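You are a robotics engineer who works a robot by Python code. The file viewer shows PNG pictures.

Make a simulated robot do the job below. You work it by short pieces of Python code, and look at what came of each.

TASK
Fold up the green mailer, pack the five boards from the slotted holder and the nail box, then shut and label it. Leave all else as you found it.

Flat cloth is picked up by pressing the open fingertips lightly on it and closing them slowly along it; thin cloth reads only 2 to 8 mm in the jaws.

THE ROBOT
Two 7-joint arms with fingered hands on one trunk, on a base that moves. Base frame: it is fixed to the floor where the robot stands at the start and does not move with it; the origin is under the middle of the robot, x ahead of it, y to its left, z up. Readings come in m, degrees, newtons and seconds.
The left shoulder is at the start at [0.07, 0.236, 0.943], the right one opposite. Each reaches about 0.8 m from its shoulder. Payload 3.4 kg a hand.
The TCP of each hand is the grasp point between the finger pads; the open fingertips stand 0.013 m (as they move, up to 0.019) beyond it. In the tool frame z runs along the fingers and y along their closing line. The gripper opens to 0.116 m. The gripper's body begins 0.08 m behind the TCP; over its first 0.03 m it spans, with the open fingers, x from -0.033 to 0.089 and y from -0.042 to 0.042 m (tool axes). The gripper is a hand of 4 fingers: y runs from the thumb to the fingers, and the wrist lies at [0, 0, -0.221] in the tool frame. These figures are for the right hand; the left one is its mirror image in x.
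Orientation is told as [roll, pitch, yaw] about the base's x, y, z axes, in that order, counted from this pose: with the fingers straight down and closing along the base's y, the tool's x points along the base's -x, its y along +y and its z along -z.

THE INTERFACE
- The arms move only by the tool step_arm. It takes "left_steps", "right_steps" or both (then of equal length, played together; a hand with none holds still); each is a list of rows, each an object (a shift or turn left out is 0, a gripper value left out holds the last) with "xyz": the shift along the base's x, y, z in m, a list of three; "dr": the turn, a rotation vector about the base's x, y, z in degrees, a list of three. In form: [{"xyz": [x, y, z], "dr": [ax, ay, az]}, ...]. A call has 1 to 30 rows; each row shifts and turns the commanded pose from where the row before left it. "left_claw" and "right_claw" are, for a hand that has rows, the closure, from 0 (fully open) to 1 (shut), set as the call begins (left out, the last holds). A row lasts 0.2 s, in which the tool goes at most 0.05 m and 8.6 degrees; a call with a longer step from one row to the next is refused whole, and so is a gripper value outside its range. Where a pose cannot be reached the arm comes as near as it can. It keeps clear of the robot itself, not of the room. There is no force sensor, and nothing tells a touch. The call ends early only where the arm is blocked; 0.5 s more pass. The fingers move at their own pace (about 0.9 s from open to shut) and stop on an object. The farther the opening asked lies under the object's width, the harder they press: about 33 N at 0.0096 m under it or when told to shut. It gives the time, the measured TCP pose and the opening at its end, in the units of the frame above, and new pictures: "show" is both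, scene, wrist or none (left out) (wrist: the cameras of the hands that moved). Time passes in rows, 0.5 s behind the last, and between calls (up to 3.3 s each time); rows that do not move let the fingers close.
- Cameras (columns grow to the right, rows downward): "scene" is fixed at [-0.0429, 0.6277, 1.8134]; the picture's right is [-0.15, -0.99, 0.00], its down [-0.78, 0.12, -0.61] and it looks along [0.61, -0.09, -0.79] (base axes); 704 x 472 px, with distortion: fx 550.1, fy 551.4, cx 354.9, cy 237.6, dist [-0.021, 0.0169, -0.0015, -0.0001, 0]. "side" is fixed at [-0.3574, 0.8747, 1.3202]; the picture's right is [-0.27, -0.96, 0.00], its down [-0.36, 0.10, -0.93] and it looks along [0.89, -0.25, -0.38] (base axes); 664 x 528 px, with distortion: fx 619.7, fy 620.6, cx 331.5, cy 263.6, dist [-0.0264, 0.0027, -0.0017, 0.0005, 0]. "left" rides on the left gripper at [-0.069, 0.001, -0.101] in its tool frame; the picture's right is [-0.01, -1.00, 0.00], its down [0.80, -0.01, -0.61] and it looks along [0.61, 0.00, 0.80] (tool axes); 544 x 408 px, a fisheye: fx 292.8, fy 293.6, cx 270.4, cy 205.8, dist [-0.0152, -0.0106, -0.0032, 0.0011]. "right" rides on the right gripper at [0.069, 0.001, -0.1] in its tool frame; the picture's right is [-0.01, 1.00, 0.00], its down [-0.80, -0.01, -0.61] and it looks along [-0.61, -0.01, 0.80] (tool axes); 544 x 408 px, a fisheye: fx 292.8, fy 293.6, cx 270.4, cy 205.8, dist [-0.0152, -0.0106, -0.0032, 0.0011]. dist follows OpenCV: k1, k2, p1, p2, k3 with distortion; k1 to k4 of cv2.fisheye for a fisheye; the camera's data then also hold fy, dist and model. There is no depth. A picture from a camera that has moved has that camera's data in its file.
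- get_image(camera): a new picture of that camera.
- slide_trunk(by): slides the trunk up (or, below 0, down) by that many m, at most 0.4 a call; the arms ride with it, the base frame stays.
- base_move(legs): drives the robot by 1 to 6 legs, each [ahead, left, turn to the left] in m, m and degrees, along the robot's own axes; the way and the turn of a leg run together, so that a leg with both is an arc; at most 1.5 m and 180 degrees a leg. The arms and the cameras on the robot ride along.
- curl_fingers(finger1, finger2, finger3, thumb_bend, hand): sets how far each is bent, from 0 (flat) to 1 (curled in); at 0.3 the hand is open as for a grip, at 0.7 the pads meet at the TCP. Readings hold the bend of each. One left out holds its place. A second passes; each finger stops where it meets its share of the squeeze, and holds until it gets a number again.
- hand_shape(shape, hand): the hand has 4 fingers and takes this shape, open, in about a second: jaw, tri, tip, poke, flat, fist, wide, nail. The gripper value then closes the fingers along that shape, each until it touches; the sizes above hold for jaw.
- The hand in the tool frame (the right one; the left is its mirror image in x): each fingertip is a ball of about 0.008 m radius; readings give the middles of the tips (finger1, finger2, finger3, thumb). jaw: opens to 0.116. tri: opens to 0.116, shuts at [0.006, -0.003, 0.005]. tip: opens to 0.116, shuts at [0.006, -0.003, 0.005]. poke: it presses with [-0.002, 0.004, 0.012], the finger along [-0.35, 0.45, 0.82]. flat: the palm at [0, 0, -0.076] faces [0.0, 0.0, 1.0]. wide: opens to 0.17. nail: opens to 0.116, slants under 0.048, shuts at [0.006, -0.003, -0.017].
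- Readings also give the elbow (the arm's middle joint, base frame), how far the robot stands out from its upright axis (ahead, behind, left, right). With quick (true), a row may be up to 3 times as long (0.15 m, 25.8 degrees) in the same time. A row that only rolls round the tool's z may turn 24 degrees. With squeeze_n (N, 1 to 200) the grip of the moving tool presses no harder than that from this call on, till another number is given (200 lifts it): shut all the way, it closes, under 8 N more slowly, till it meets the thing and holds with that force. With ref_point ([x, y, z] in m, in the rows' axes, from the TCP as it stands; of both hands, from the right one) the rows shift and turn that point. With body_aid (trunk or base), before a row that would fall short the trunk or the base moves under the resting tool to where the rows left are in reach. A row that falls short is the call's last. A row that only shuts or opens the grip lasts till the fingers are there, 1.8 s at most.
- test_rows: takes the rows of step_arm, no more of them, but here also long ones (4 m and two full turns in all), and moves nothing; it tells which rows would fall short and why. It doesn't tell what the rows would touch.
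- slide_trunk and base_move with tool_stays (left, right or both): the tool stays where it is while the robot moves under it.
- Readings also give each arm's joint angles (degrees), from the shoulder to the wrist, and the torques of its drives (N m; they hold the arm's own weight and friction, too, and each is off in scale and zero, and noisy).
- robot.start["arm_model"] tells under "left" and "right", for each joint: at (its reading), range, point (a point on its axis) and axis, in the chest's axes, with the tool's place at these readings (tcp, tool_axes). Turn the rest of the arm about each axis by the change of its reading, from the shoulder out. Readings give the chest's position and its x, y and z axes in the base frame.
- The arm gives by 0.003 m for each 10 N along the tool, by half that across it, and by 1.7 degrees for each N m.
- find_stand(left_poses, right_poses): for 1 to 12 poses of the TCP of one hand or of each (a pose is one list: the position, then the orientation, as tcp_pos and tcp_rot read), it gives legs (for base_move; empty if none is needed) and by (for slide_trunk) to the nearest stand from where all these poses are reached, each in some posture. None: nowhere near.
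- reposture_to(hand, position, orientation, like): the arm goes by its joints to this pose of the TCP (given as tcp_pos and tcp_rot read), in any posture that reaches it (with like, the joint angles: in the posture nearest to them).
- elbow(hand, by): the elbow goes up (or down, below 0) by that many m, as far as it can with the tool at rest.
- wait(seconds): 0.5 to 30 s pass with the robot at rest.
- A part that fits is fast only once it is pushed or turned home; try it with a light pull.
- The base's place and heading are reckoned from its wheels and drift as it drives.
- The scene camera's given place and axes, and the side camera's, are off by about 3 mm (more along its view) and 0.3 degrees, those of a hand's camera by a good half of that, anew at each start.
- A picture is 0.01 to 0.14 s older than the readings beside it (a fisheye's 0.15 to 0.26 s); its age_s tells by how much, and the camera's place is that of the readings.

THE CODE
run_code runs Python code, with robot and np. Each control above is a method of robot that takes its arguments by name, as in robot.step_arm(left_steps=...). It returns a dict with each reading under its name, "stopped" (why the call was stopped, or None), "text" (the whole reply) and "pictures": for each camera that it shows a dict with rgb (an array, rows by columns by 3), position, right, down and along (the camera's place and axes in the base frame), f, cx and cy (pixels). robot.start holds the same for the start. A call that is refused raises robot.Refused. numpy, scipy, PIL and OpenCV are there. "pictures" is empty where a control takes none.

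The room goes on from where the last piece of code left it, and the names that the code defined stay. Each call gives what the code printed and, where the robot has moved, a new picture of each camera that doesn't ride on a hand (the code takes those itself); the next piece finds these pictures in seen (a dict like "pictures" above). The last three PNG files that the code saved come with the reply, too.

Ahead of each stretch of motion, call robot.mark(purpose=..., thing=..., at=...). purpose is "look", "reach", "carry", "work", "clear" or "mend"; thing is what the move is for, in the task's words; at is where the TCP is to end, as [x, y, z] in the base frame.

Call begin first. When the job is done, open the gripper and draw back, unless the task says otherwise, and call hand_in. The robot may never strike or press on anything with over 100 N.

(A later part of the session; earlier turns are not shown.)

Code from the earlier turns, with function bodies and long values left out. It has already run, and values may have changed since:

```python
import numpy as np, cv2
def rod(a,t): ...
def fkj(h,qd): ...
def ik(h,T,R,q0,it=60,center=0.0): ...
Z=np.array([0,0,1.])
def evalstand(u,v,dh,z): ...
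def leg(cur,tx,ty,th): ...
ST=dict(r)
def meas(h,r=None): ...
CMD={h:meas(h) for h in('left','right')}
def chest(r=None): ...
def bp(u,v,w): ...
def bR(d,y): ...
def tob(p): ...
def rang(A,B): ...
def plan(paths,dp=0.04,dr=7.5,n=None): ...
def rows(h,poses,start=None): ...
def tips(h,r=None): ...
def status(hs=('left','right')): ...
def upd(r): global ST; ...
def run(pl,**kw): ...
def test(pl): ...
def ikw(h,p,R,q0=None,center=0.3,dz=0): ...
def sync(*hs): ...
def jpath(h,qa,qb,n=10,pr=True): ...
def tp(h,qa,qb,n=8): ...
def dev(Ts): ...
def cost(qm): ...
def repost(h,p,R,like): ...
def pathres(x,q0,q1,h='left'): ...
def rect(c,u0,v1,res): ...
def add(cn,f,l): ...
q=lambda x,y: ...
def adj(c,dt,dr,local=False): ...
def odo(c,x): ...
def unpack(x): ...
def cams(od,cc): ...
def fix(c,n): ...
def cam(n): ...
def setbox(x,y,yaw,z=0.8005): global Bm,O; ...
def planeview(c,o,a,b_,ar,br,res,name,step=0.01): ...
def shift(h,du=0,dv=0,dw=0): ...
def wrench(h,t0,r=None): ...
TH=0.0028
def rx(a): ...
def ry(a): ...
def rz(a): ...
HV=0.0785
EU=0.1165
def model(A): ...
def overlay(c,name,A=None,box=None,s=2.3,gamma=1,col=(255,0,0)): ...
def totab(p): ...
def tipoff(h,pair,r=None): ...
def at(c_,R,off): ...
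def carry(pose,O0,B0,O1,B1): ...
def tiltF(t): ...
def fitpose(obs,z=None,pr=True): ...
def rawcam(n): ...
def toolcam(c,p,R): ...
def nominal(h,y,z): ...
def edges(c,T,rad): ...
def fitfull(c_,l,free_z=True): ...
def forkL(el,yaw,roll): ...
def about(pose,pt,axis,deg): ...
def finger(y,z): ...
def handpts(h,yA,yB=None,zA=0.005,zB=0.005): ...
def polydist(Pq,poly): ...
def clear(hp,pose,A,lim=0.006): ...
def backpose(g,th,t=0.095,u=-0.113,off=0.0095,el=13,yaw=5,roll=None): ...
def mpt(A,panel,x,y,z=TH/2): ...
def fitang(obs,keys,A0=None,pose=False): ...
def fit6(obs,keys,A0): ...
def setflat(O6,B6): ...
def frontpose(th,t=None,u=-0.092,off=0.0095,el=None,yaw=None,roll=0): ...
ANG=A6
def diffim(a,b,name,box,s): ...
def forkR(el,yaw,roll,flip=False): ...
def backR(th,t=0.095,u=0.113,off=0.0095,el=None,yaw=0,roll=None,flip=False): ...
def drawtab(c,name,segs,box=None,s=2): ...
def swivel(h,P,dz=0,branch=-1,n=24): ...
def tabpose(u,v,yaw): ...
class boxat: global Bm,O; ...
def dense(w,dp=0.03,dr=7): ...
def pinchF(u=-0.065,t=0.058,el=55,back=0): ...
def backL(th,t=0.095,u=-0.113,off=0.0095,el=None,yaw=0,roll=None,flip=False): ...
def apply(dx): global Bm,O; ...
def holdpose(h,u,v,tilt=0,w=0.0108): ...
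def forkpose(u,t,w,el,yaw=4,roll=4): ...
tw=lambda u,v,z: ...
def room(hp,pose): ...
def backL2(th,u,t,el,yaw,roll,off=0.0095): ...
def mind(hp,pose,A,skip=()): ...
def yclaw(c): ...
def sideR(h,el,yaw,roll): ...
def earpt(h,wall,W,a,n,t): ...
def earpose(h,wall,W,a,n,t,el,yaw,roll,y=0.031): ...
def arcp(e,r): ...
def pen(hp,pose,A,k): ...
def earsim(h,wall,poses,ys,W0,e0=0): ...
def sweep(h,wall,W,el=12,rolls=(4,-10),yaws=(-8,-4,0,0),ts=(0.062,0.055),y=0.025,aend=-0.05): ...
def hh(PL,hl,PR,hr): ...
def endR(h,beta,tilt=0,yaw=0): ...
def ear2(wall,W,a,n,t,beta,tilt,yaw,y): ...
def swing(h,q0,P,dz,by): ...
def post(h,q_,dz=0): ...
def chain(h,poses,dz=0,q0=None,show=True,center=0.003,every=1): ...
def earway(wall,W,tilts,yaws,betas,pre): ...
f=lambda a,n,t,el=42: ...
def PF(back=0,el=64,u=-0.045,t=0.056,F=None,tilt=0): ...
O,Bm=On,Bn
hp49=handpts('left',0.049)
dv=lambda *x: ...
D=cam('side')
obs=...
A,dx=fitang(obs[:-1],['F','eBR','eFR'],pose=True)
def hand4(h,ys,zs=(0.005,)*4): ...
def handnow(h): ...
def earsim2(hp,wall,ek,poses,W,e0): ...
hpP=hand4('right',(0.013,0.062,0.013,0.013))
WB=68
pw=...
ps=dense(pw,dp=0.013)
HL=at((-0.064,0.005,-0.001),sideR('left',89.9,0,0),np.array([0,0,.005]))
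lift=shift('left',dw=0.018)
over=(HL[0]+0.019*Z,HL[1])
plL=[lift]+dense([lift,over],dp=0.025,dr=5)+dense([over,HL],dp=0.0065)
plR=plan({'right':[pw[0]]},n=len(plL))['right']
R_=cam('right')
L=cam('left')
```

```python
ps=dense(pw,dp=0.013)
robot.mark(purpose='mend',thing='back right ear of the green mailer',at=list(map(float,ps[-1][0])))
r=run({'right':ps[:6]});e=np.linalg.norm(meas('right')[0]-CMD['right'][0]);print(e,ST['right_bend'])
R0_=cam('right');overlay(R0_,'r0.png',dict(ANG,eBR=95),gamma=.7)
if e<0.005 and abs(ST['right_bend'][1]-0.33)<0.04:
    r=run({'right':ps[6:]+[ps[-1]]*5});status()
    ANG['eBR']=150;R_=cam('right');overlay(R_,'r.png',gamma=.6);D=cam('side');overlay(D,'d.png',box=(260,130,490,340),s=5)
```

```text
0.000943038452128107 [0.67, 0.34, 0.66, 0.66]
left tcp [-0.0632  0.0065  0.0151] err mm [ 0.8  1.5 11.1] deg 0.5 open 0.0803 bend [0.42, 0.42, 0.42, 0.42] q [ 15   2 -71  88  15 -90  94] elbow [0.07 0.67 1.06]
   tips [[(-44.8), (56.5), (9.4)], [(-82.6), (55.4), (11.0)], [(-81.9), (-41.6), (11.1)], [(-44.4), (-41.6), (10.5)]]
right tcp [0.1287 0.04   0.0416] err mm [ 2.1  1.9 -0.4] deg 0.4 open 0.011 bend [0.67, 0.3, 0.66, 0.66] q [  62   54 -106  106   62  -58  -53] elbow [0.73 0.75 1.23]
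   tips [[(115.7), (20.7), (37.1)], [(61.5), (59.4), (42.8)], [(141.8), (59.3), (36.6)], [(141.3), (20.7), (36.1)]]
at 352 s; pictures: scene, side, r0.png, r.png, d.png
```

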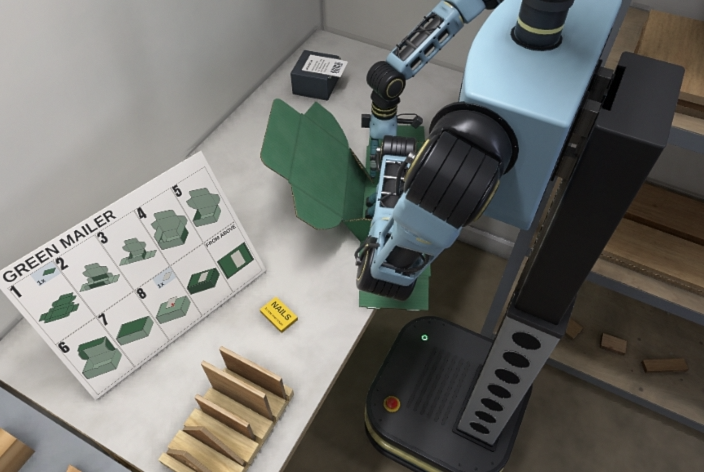

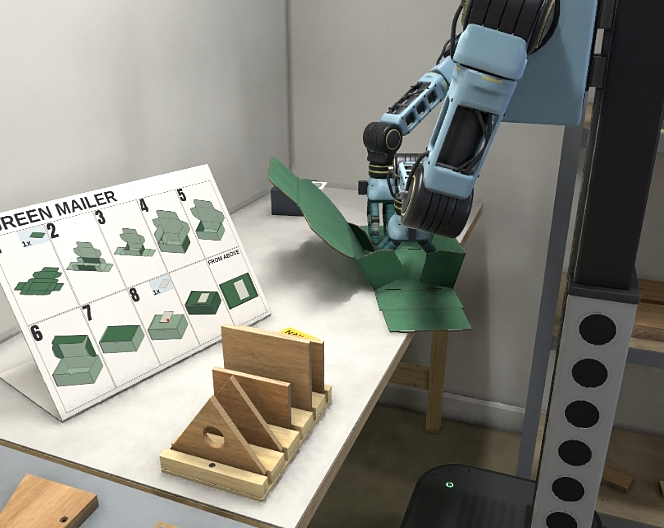

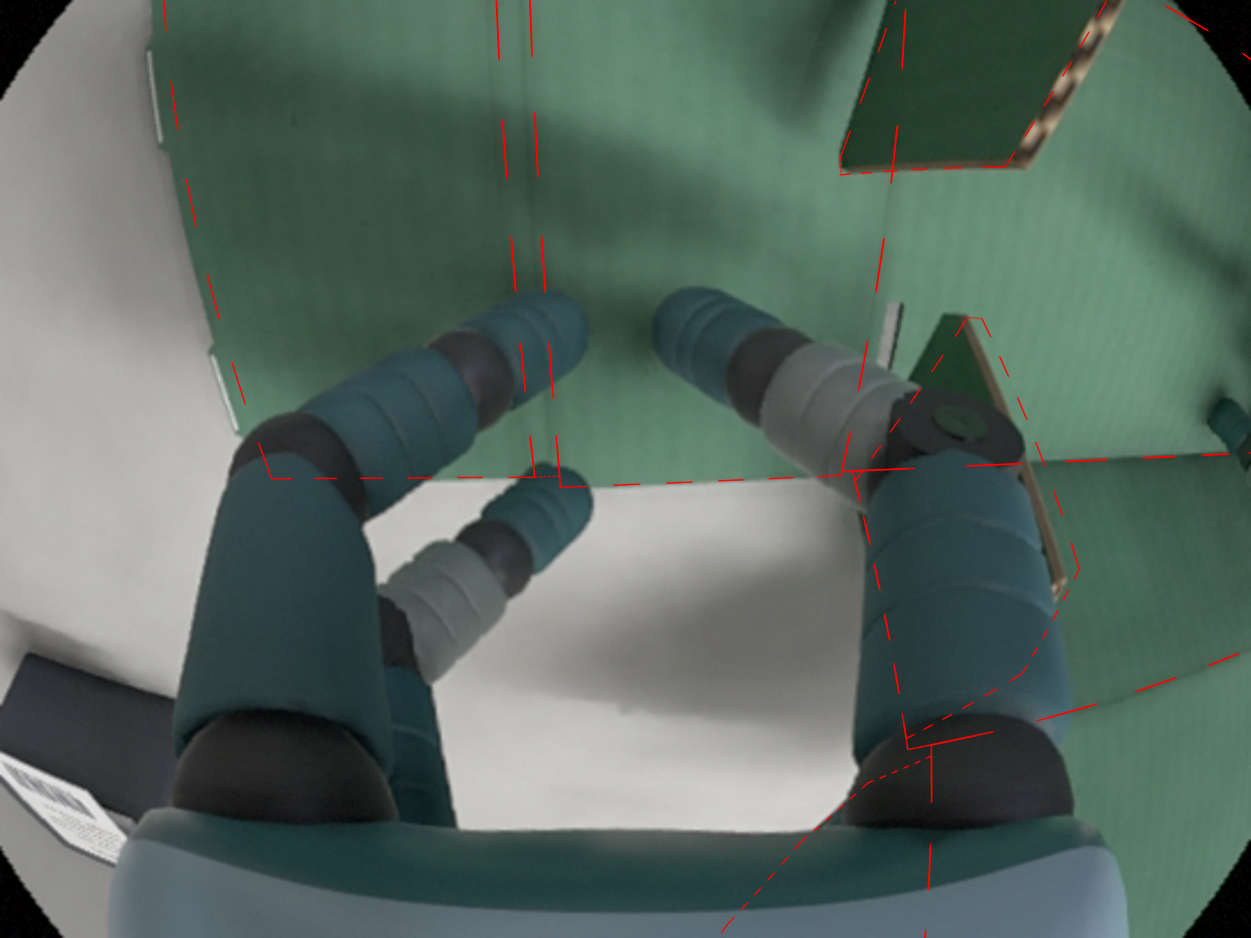

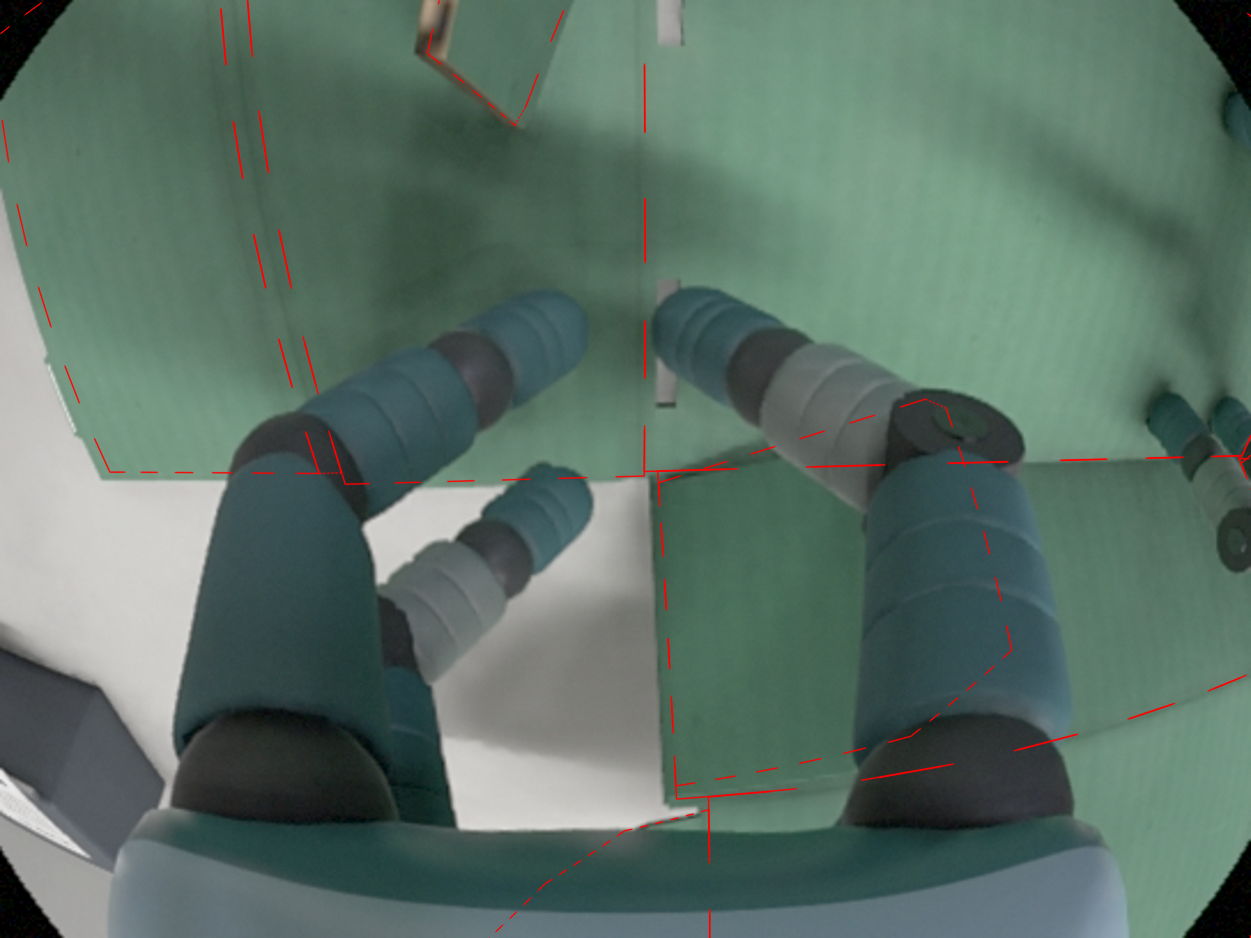

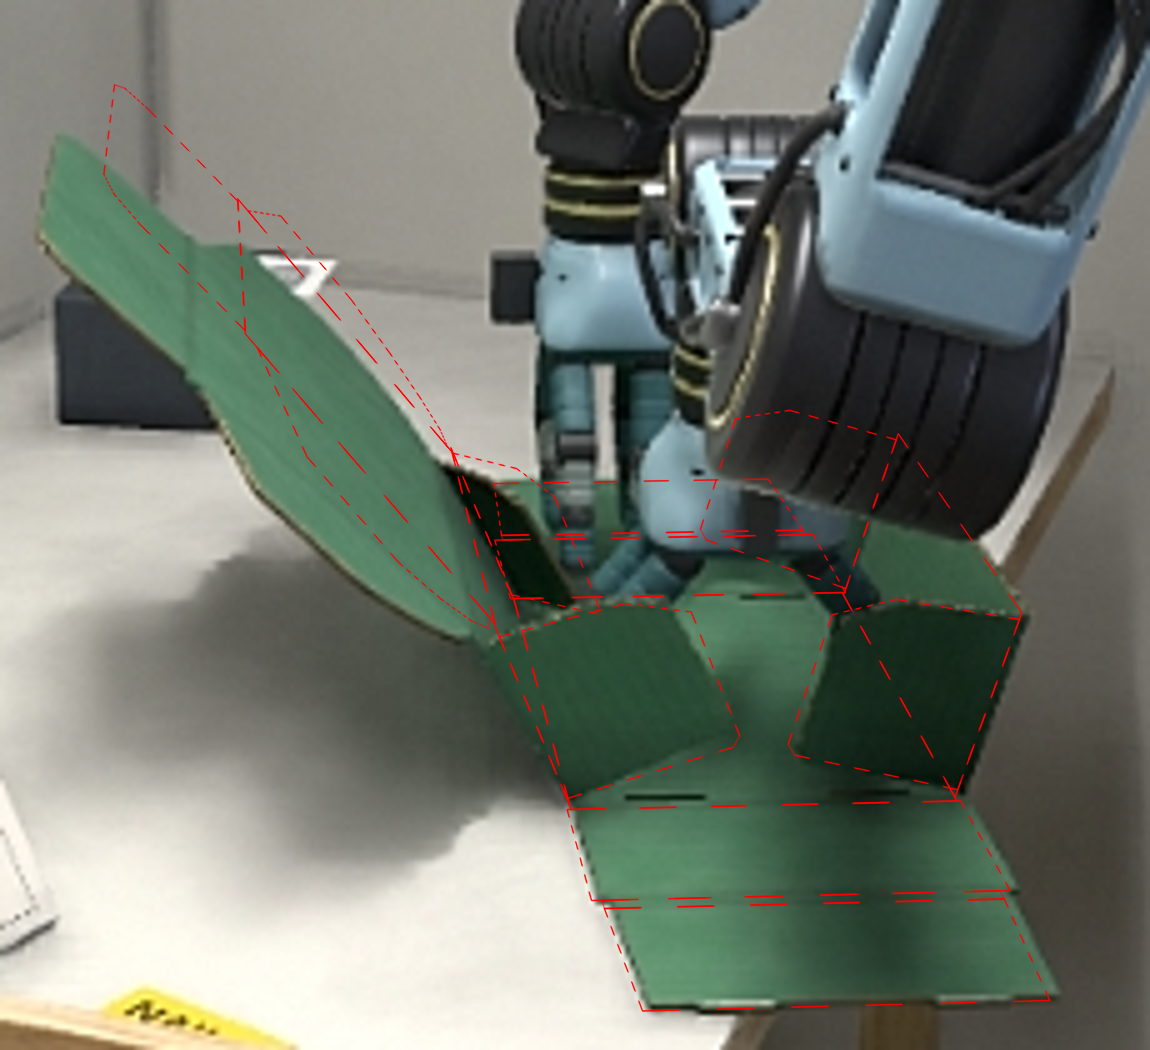

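```python
ANG.update(B=61,eBR=92)
w1=ear2('B',61,0.02,0.048,0.032,88,0,0,0.062);w2=(w1[0]+dv(0.002,0.0,0.062),endR('right',90))
RV_=endR('right',90);ov=at((0.1165,0.012,0.112),RV_,np.array([0,0,.005]))
robot.mark(purpose='clear',thing='back right ear of the green mailer',at=list(map(float,w2[0])))
r=run(plan({'right':[w1,w2]},dp=0.022))
hp54=handpts('right',0.054)
robot.mark(purpose='reach',thing='right ears of the green mailer',at=list(map(float,ov[0])))
pl=plan({'right':[ov]},dp=0.022);print([clear(hp54,P,ANG,0.008) for P in pl['right']],hh(meas('left'),hp49,at((0.1,0.0,0.02),RV_,np.array([0,0,.005])),hp54))
r=run(pl,right_claw=0.2);status()
R_=cam('right');overlay(R_,'r.png',gamma=.6);D=cam('side');overlay(D,'d.png',box=(260,130,490,340),s=5)
```

```text
['', '', '', ''] cam-body 33
left tcp [-0.0632  0.0072  0.0155] err mm [ 0.9  2.2 11.5] deg 0.3 open 0.0828 bend [0.42, 0.42, 0.42, 0.41] q [ 15   2 -71  88  15 -91  94] elbow [0.07 0.67 1.06]
   tips [[(-44.6), (57.1), (9.7)], [(-82.4), (55.3), (10.6)], [(-81.9), (-42.4), (10.8)], [(-45.4), (-41.4), (11.2)]]
right tcp [0.116  0.0132 0.1168] err mm [-0.5  1.2 -0.2] deg 0.1 open 0.0938 bend [0.38, 0.38, 0.38, 0.37] q [  68   64 -104  123   62  -69  -47] elbow [0.76 0.73 1.26]
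   tips [[(61.4), (-5.4), (111.0)], [(61.8), (32.5), (112.1)], [(170.8), (32.2), (112.0)], [(169.5), (-5.5), (111.2)]]
at 355 s; pictures: scene, side, r.png, d.png
```

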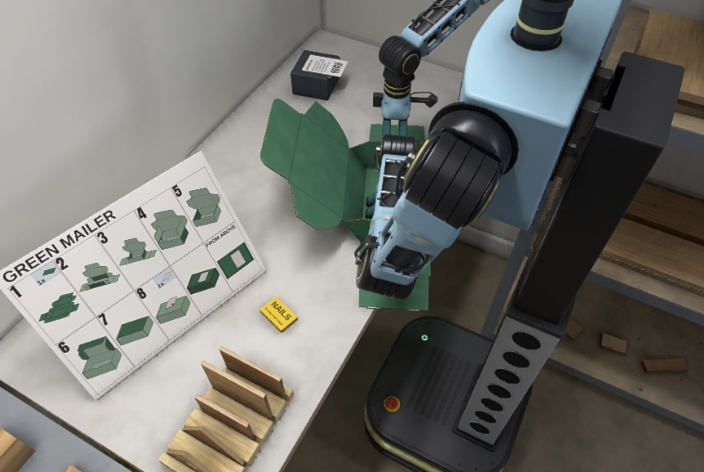

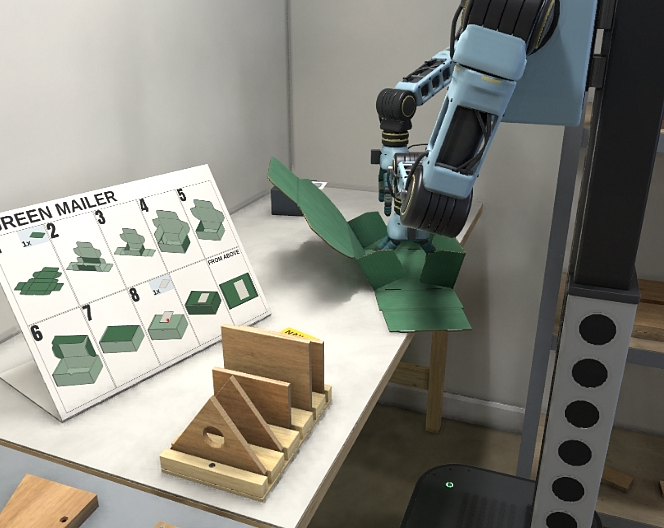

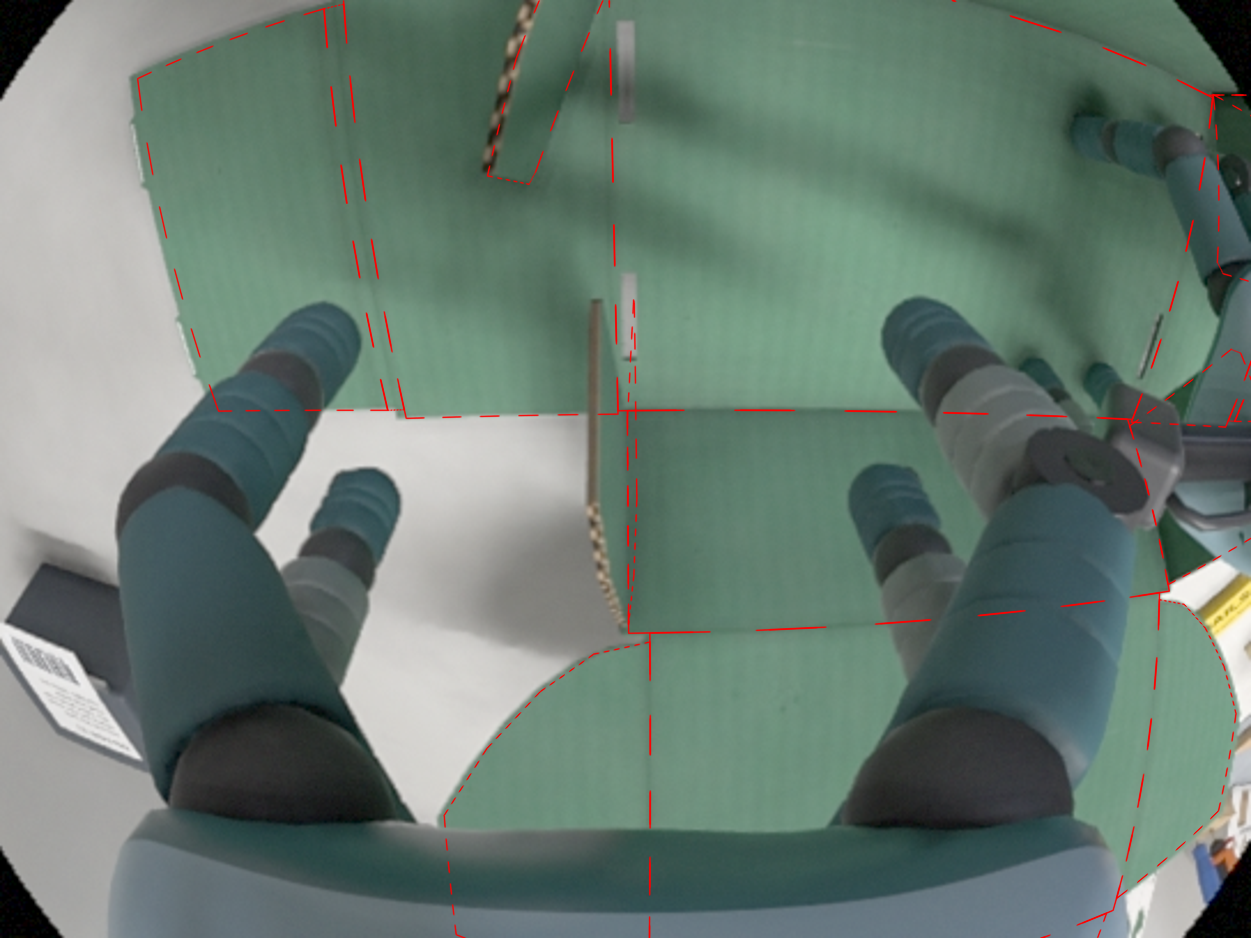

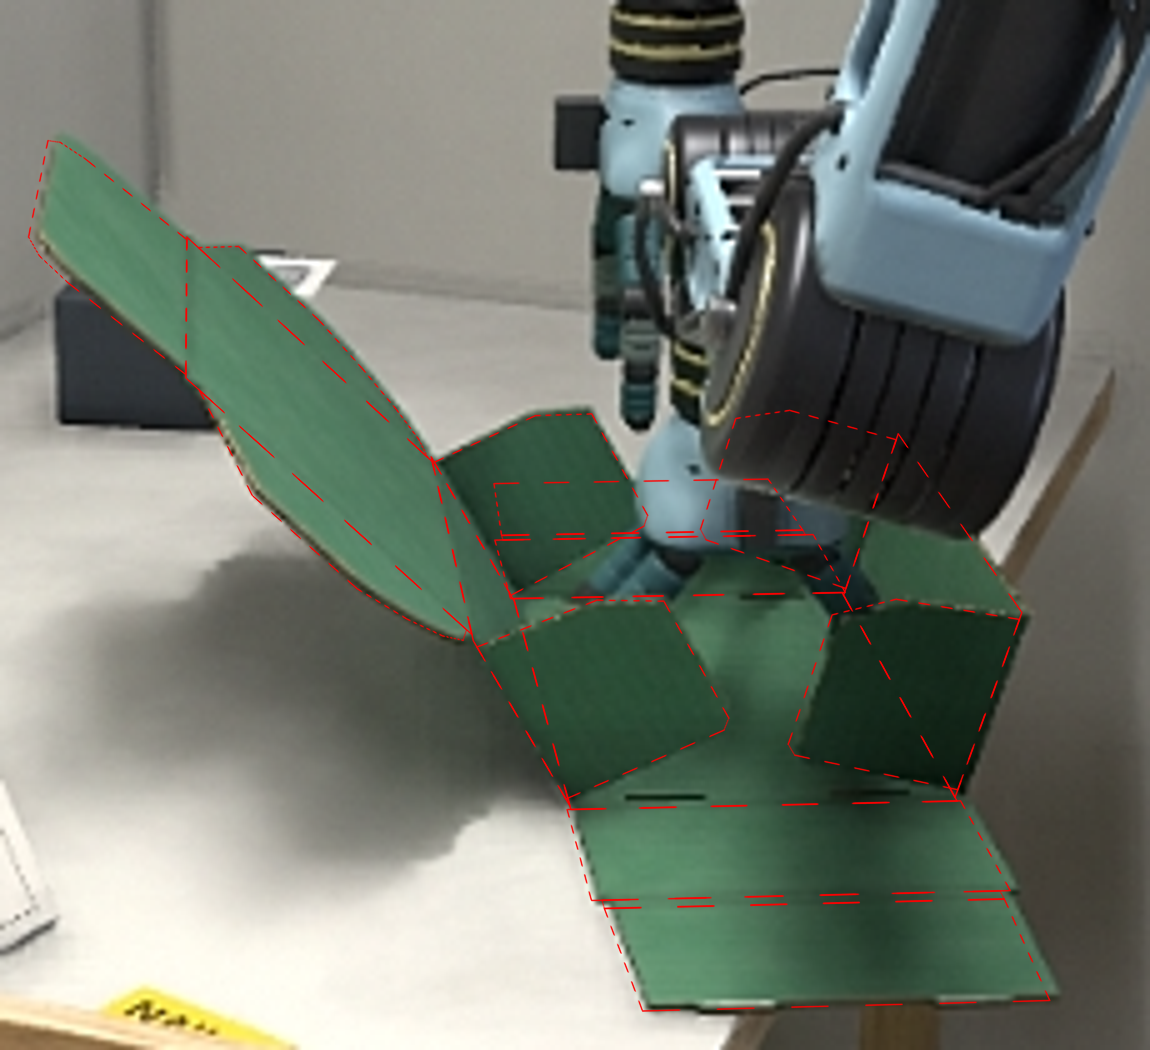

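```python
import inspect
status()
print(ANG)
print(totab(O))
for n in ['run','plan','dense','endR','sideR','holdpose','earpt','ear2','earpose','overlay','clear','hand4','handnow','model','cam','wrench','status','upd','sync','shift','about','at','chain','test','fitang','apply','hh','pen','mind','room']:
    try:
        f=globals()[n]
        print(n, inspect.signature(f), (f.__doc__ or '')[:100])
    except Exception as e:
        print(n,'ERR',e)
```

```text
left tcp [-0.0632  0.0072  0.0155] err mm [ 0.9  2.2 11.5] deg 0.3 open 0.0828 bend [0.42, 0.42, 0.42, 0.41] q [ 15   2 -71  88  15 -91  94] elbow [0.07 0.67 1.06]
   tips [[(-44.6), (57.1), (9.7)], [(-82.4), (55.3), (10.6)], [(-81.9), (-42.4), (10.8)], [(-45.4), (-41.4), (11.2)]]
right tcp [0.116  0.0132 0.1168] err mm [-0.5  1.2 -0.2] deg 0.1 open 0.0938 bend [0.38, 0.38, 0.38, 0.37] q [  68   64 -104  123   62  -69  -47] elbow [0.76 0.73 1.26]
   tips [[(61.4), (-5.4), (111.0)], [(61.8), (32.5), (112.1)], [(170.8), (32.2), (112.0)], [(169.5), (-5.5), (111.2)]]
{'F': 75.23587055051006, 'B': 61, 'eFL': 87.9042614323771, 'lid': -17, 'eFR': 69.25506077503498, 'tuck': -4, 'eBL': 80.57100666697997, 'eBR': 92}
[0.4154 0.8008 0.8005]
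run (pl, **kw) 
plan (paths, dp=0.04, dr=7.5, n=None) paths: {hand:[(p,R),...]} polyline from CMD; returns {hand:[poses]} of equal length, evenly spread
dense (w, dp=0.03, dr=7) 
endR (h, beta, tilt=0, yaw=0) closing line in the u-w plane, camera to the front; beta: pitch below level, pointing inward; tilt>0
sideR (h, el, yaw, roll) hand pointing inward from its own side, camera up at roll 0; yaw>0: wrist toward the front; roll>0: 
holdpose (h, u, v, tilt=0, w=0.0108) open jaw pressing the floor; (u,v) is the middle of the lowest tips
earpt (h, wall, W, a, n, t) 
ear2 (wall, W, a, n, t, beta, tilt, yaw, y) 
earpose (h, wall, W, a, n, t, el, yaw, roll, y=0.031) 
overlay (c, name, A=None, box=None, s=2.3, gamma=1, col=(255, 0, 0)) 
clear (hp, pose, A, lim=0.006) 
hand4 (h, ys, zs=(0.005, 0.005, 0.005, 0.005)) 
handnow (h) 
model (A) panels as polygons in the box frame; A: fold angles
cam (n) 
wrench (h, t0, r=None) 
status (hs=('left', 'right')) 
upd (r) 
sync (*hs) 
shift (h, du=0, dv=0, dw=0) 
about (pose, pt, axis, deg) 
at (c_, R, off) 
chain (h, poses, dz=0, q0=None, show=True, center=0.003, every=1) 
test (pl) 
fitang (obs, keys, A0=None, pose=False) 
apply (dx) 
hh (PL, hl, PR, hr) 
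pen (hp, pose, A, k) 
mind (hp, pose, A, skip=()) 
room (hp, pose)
at 355 s; pictures: none, as the robot has not moved
```

```python
import dis
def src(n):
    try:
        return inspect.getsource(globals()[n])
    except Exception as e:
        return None
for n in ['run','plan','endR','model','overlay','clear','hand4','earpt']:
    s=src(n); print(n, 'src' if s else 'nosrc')
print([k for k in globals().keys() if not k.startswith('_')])
ANG['eBR']=83
cs=cam('scene'); cd=cam('side'); cr=cam('right'); cl=cam('left')
overlay(cd,'a.png',ANG,box=(260,130,490,340),s=5)
overlay(cr,'b.png',ANG)
overlay(cs,'c.png',ANG,s=2)
```

```text
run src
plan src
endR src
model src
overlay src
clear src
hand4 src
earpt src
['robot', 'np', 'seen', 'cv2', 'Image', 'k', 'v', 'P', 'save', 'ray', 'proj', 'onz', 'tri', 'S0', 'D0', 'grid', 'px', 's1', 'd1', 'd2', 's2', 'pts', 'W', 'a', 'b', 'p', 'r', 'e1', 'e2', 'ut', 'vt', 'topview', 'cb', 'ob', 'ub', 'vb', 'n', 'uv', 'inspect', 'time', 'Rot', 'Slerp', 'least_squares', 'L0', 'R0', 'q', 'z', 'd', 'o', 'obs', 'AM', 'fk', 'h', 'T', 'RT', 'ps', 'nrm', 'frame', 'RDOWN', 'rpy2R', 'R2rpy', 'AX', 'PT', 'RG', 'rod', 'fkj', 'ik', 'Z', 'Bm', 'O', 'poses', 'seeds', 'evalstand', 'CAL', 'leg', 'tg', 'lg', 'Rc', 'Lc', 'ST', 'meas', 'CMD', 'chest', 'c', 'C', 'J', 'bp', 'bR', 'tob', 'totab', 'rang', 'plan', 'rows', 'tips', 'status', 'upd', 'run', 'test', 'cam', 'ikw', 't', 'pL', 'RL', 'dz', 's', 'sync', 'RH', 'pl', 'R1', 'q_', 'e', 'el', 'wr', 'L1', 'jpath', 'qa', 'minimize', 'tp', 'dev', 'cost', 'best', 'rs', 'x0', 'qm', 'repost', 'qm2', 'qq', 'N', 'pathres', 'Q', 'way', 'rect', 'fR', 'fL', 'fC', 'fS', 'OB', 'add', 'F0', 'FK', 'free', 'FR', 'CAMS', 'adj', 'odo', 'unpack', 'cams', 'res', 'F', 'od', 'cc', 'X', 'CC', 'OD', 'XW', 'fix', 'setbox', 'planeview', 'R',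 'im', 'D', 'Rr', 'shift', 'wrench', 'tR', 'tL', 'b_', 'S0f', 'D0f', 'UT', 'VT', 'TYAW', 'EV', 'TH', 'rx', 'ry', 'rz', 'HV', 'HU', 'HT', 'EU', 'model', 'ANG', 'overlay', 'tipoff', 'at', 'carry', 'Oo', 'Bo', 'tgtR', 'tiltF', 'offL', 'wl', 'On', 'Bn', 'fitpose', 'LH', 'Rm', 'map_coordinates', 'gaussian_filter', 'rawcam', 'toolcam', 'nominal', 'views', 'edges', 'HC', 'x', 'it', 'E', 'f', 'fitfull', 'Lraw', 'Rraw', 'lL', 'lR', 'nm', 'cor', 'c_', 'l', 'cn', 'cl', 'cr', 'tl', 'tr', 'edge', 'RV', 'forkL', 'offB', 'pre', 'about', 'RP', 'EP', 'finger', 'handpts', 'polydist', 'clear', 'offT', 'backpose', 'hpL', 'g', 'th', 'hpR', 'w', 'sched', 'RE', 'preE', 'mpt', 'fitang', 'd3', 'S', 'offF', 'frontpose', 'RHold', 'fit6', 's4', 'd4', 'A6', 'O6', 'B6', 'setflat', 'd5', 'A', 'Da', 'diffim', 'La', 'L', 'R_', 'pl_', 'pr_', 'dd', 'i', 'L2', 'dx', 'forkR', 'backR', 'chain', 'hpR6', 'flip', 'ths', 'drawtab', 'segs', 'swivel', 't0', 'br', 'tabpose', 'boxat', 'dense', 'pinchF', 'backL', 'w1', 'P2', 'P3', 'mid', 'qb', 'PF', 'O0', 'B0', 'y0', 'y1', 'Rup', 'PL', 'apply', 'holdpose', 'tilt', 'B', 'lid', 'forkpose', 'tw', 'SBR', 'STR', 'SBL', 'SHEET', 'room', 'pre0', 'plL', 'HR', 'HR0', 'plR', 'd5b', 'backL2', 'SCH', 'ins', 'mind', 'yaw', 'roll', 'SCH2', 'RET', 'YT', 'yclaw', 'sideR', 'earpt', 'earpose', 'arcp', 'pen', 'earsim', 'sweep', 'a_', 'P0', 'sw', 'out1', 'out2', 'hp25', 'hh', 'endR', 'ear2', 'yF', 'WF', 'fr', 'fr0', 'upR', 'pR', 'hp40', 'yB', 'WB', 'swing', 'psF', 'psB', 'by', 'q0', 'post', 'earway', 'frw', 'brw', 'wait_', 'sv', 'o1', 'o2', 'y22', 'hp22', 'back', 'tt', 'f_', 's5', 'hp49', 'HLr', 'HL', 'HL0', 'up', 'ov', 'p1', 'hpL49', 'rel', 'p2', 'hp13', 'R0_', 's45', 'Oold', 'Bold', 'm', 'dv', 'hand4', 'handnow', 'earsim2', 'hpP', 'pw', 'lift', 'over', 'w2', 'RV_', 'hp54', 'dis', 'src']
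at 355 s; pictures: a.png, b.png, c.png
```

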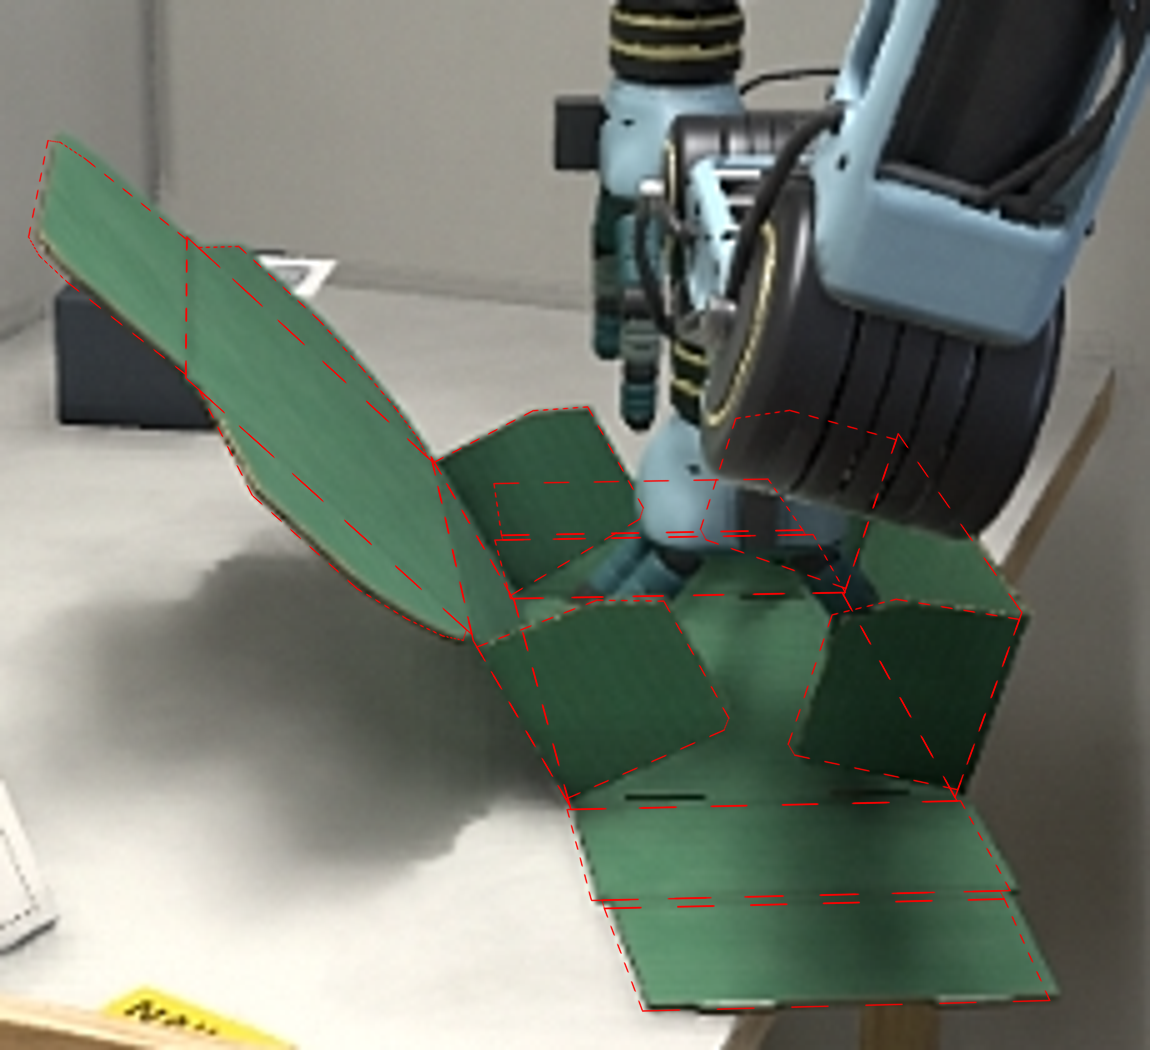

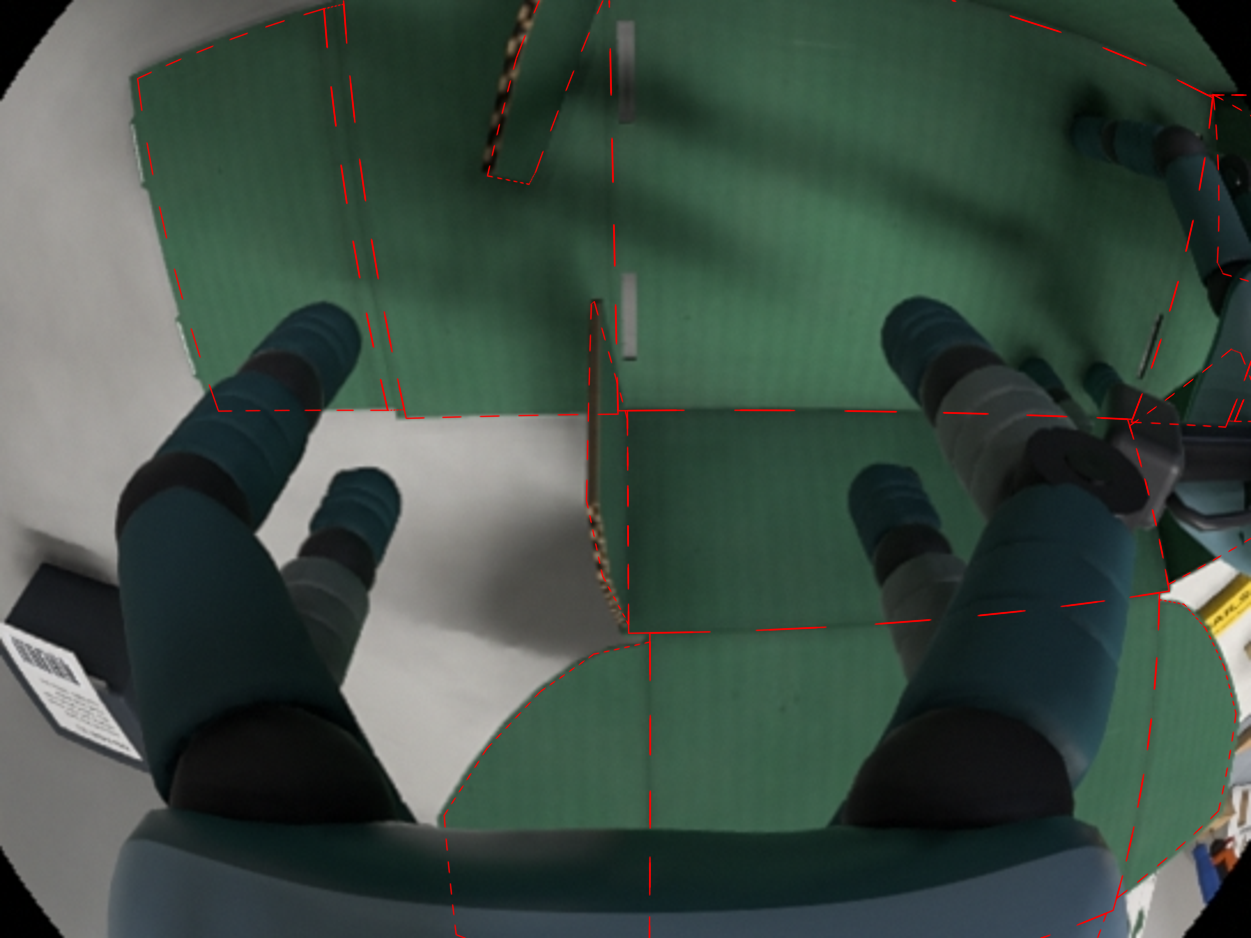

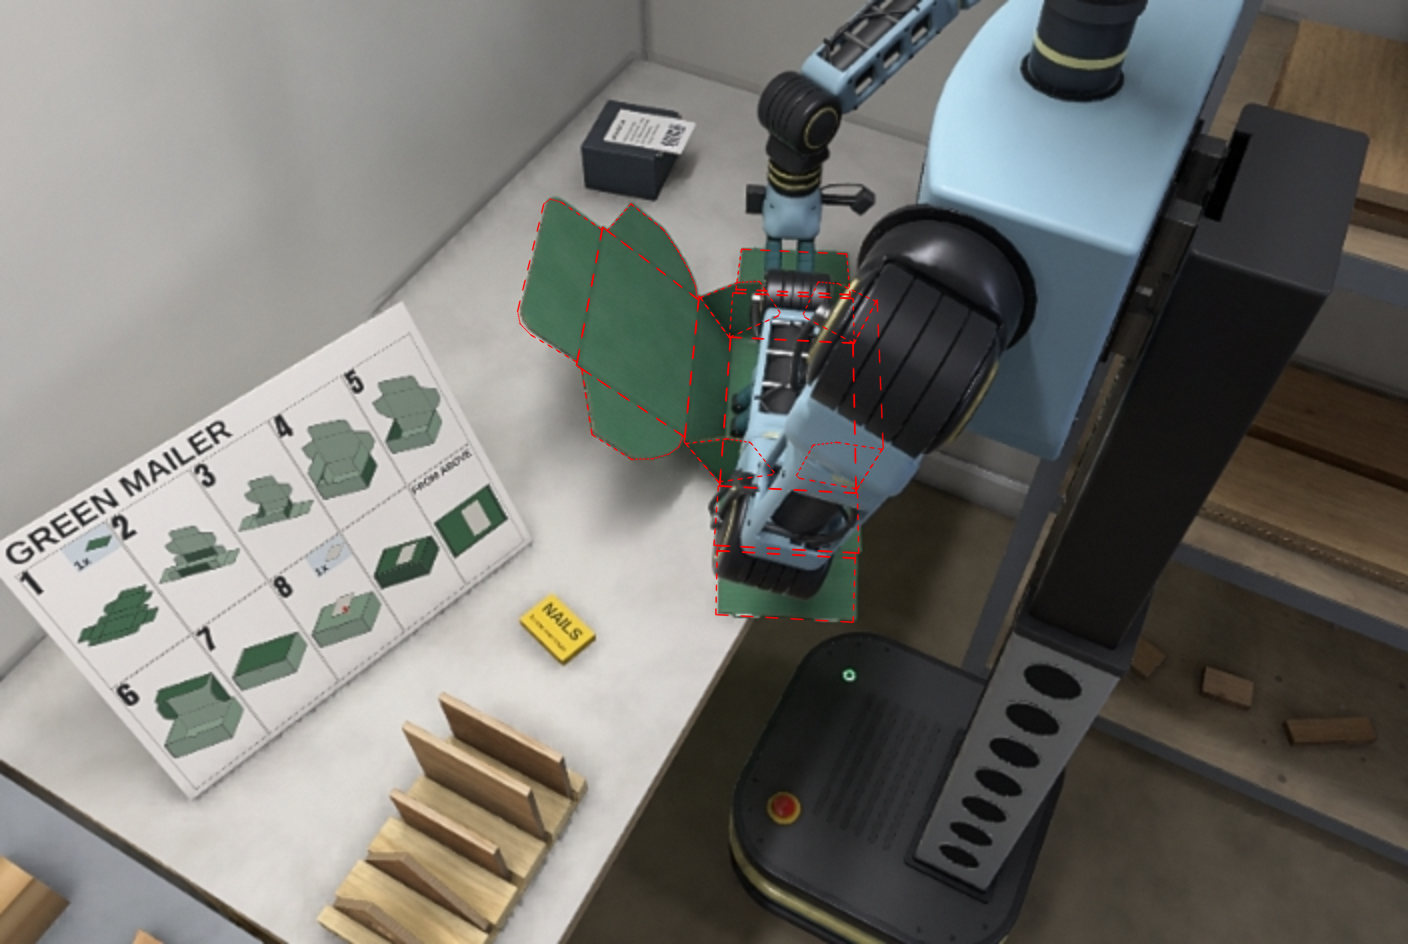

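```python
def earp(wall,W,e,r,t,k=1):
    s=1 if wall=='B' else -1;W=np.radians(W);e=np.radians(e);re=r*np.sin(e)
    return np.array([k*(EU+r*np.cos(e)),s*(HV+t*np.cos(W)-re*np.sin(W)),TH/2+t*np.sin(W)+re*np.cos(W)])
offP=np.array([-0.019,0,0.005])
print(Bm.T@RV_)
g0=at(earp('B',61,83,0.066,0.020),RV_,offP);print(tob(g0[0]))
hp43=handpts('right',0.043)
sync('right')
for P_ in dense([CMD['right'],g0],0.012): print(tob(P_[0]).round(4),clear(hp43,P_,ANG,0.012),hh(meas('left'),handnow('left'),P_,hp43))
arc=[at(earp('B',W_,e_,0.066,0.020),RV_,offP) for W_,e_ in((65,84.5),(69,86),(73,87.5),(77,89))]
hpA=hand4('right',[0.005,0.0094,0.0094,0.043])
for P_,W_,e_ in zip(arc,(65,69,73,77),(84.5,86,87.5,89)): print(tob(P_[0]).round(4),clear(hpA,P_,dict(ANG,B=W_,eBR=e_),0.012),'|',clear(handnow('left'),meas('left'),dict(ANG,B=W_,eBR=e_),0.012))
dn=[at((u_,0,w_),RV_,np.array([0,0,.005])) for u_,w_ in((0.102,0.030),(0.095,0.024),(0.094,0.017))]
for P_,W_ in zip(dn,(80,86,92)): print(hh(meas('left'),handnow('left'),P_,handpts('right',0.01)),'|',clear(handnow('left'),meas('left'),dict(ANG,B=W_,F=W_),0.015))
chain('right',[g0]+arc+dn)
```

```text
[[-0. -1. -0.]
 [-1. -0. -0.]
 [ 0.  0. -1.]]
[0.1245 0.0119 0.0557]
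[0.1174 0.013  0.1066]  cam-f1dist 34
[0.1188 0.0128 0.0964]  cam-f1dist 33
[0.1203 0.0126 0.0862]  cam-f1dist 32
[0.1217 0.0123 0.076 ]  cam-f1dist 33
[0.1231 0.0121 0.0658]  cam-f1dist 35
[0.1245 0.0119 0.0557]  cam-f1dist 39
[0.1228 0.0084 0.0523] eBR/f3tip -0 | base/f1tip -1, table/f1tip 3
[0.1211 0.0052 0.0487] eBR/f3tip -0 | base/f1tip -1, table/f1tip 3
[0.1194 0.0023 0.0448] eFR/thtip 10, eBR/f2tip -0 | base/f1tip -1, table/f1tip 3
[ 0.1177 -0.0003  0.0407] eFR/thtip 9, eBR/f3tip -0 | base/f1tip -1, table/f1tip 3
cam-body 35 | base/f1tip -1, B/f1dist 13, table/f1tip 3
cam-body 28 | base/f1tip -1, B/f2dist 8, table/f1tip 3
cam-body 27 | base/f1tip -1, B/f2dist 2, table/f1tip 3
   [0.125 0.012 0.056] [  63   59 -107  113   58  -61  -49] 0.0 elbow [0.75 0.73 1.24] wrist [0.52 0.86 1.08] shelf 63
   [0.123 0.008 0.052] [  62   59 -107  114   57  -60  -48] 0.0 elbow [0.75 0.73 1.24] wrist [0.52 0.86 1.07] shelf 63
   [0.121 0.005 0.049] [  61   59 -107  114   56  -60  -48] 0.0 elbow [0.75 0.73 1.24] wrist [0.52 0.85 1.07] shelf 63
   [0.119 0.002 0.045] [  61   59 -107  114   55  -60  -47] 0.0 elbow [0.75 0.73 1.23] wrist [0.52 0.85 1.07] shelf 63
   [ 0.118 -0.     0.041] [  60   59 -107  113   54  -59  -47] 0.0 elbow [0.75 0.73 1.23] wrist [0.52 0.85 1.06] shelf 63
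   [0.102 0.    0.035] [  59   57 -108  113   52  -60  -44] 0.0 elbow [0.74 0.74 1.22] wrist [0.51 0.84 1.06] shelf 63
   [ 0.095 -0.     0.029] [  58   55 -108  113   51  -60  -42] 0.0 elbow [0.74 0.74 1.22] wrist [0.5  0.84 1.05] shelf 64
   [0.094 0.    0.022] [  57   54 -108  111   51  -59  -42] 0.0 elbow [0.73 0.74 1.22] wrist [0.5  0.84 1.04] shelf 64
at 355 s; pictures: none, as the robot has not moved
```

```python
robot.mark(purpose='reach',thing='right ears of the green mailer',at=[float(x) for x in g0[0]])
r=run(plan({'right':[g0]},dp=0.022),right_claw=0.4)
status(['right'])
cr=cam('right');overlay(cr,'b.png',ANG)
```

```text
right tcp [0.1249 0.0119 0.0544] err mm [ 0.4 -0.  -1.3] deg 0.1 open 0.0681 bend [0.47, 0.47, 0.47, 0.46] q [  62   60 -106  114   57  -61  -49] elbow [0.75 0.73 1.24]
   tips [[(83.1), (-6.5), (49.6)], [(84.5), (31.3), (49.7)], [(166.9), (30.2), (49.2)], [(168.1), (-7.3), (50.1)]]
at 356 s; pictures: scene, side, b.png
```

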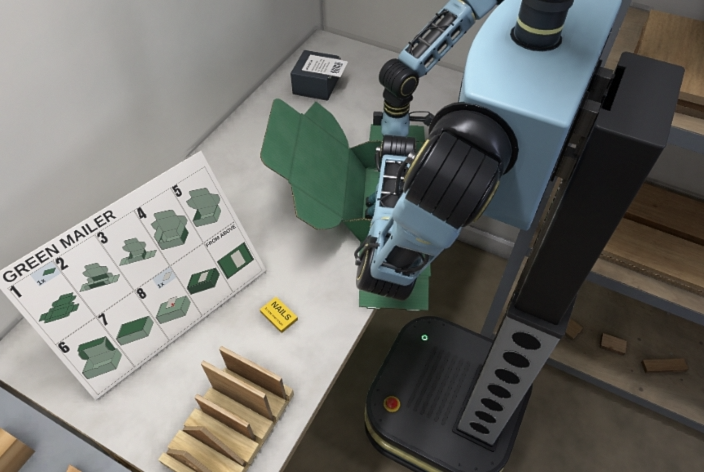

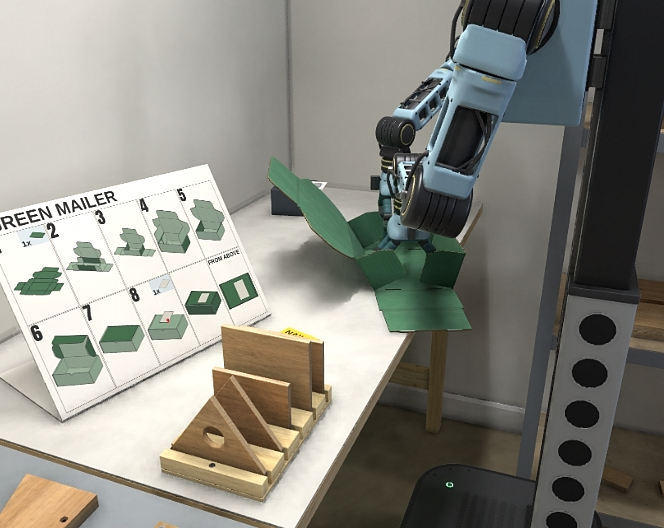

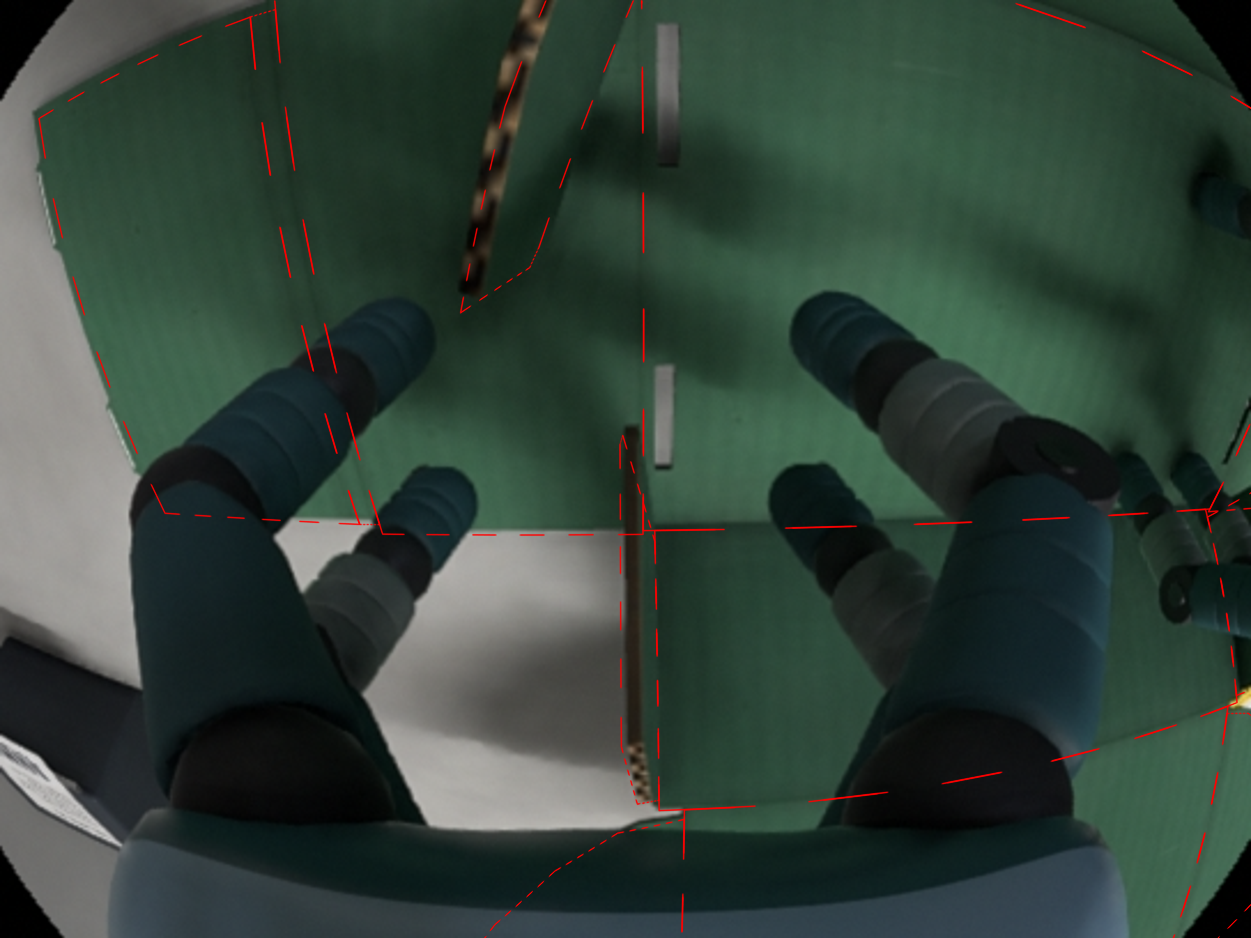

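```python
robot.mark(purpose='work',thing='back wall of the green mailer, by its right ear',at=[float(x) for x in arc[-1][0]])
r=upd(robot.curl_fingers(finger1=0.72,finger2=0.74,finger3=0.74,hand='right'))
status(['right'])
t_=np.array(ST['right_fingertips']);print(t_)
gap=t_[1,1]-t_[2,1]
if 0.0135<gap<0.0215:
    arc=[at(earp('B',W_,e_,0.066,0.020),RV_,offP) for W_,e_ in((65,84.5),(70,86),(75,87.5),(79,89))]
    r=run({'right':arc})
    status()
    ANG.update(B=79,eBR=89)
cr=cam('right');overlay(cr,'b.png',ANG)
cd=cam('side');overlay(cd,'a.png',ANG,box=(260,130,490,340),s=4)
```

```text
right tcp [0.126  0.0109 0.055 ] err mm [ 1.4 -1.  -0.7] deg 0.1 open 0.0329 bend [0.72, 0.71, 0.71, 0.45] q [  62   60 -106  114   57  -61  -49] elbow [0.75 0.73 1.24]
   tips [[(121.1), (-7.8), (51.5)], [(118.6), (30.6), (51.8)], [(133.1), (30.1), (52.1)], [(169.2), (-8.2), (50.7)]]
[[ 0.0187  0.0049  0.0035]
 [-0.0197  0.0074  0.0032]
 [-0.0192 -0.0071  0.0029]
 [ 0.0191 -0.0432  0.0043]]
left tcp [-0.0631  0.0066  0.0147] err mm [ 0.9  1.6 10.7] deg 0.5 open 0.0805 bend [0.42, 0.42, 0.42, 0.42] q [ 15   2 -71  88  14 -90  95] elbow [0.07 0.67 1.06]
   tips [[(-44.6), (54.8), (9.7)], [(-81.8), (55.1), (9.6)], [(-82.1), (-42.9), (10.8)], [(-44.6), (-41.8), (9.5)]]
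right tcp [ 0.1185 -0.0029  0.0381] err mm [ 0.9 -1.5 -0.5] deg 0.2 open 0.0325 bend [0.72, 0.71, 0.71, 0.45] q [  59   59 -107  114   54  -59  -46] elbow [0.75 0.73 1.23]
   tips [[(113.3), (-22.0), (35.5)], [(112.4), (16.0), (35.7)], [(125.7), (16.3), (35.2)], [(161.7), (-22.2), (33.8)]]
at 359 s; pictures: scene, side, b.png, a.png
```

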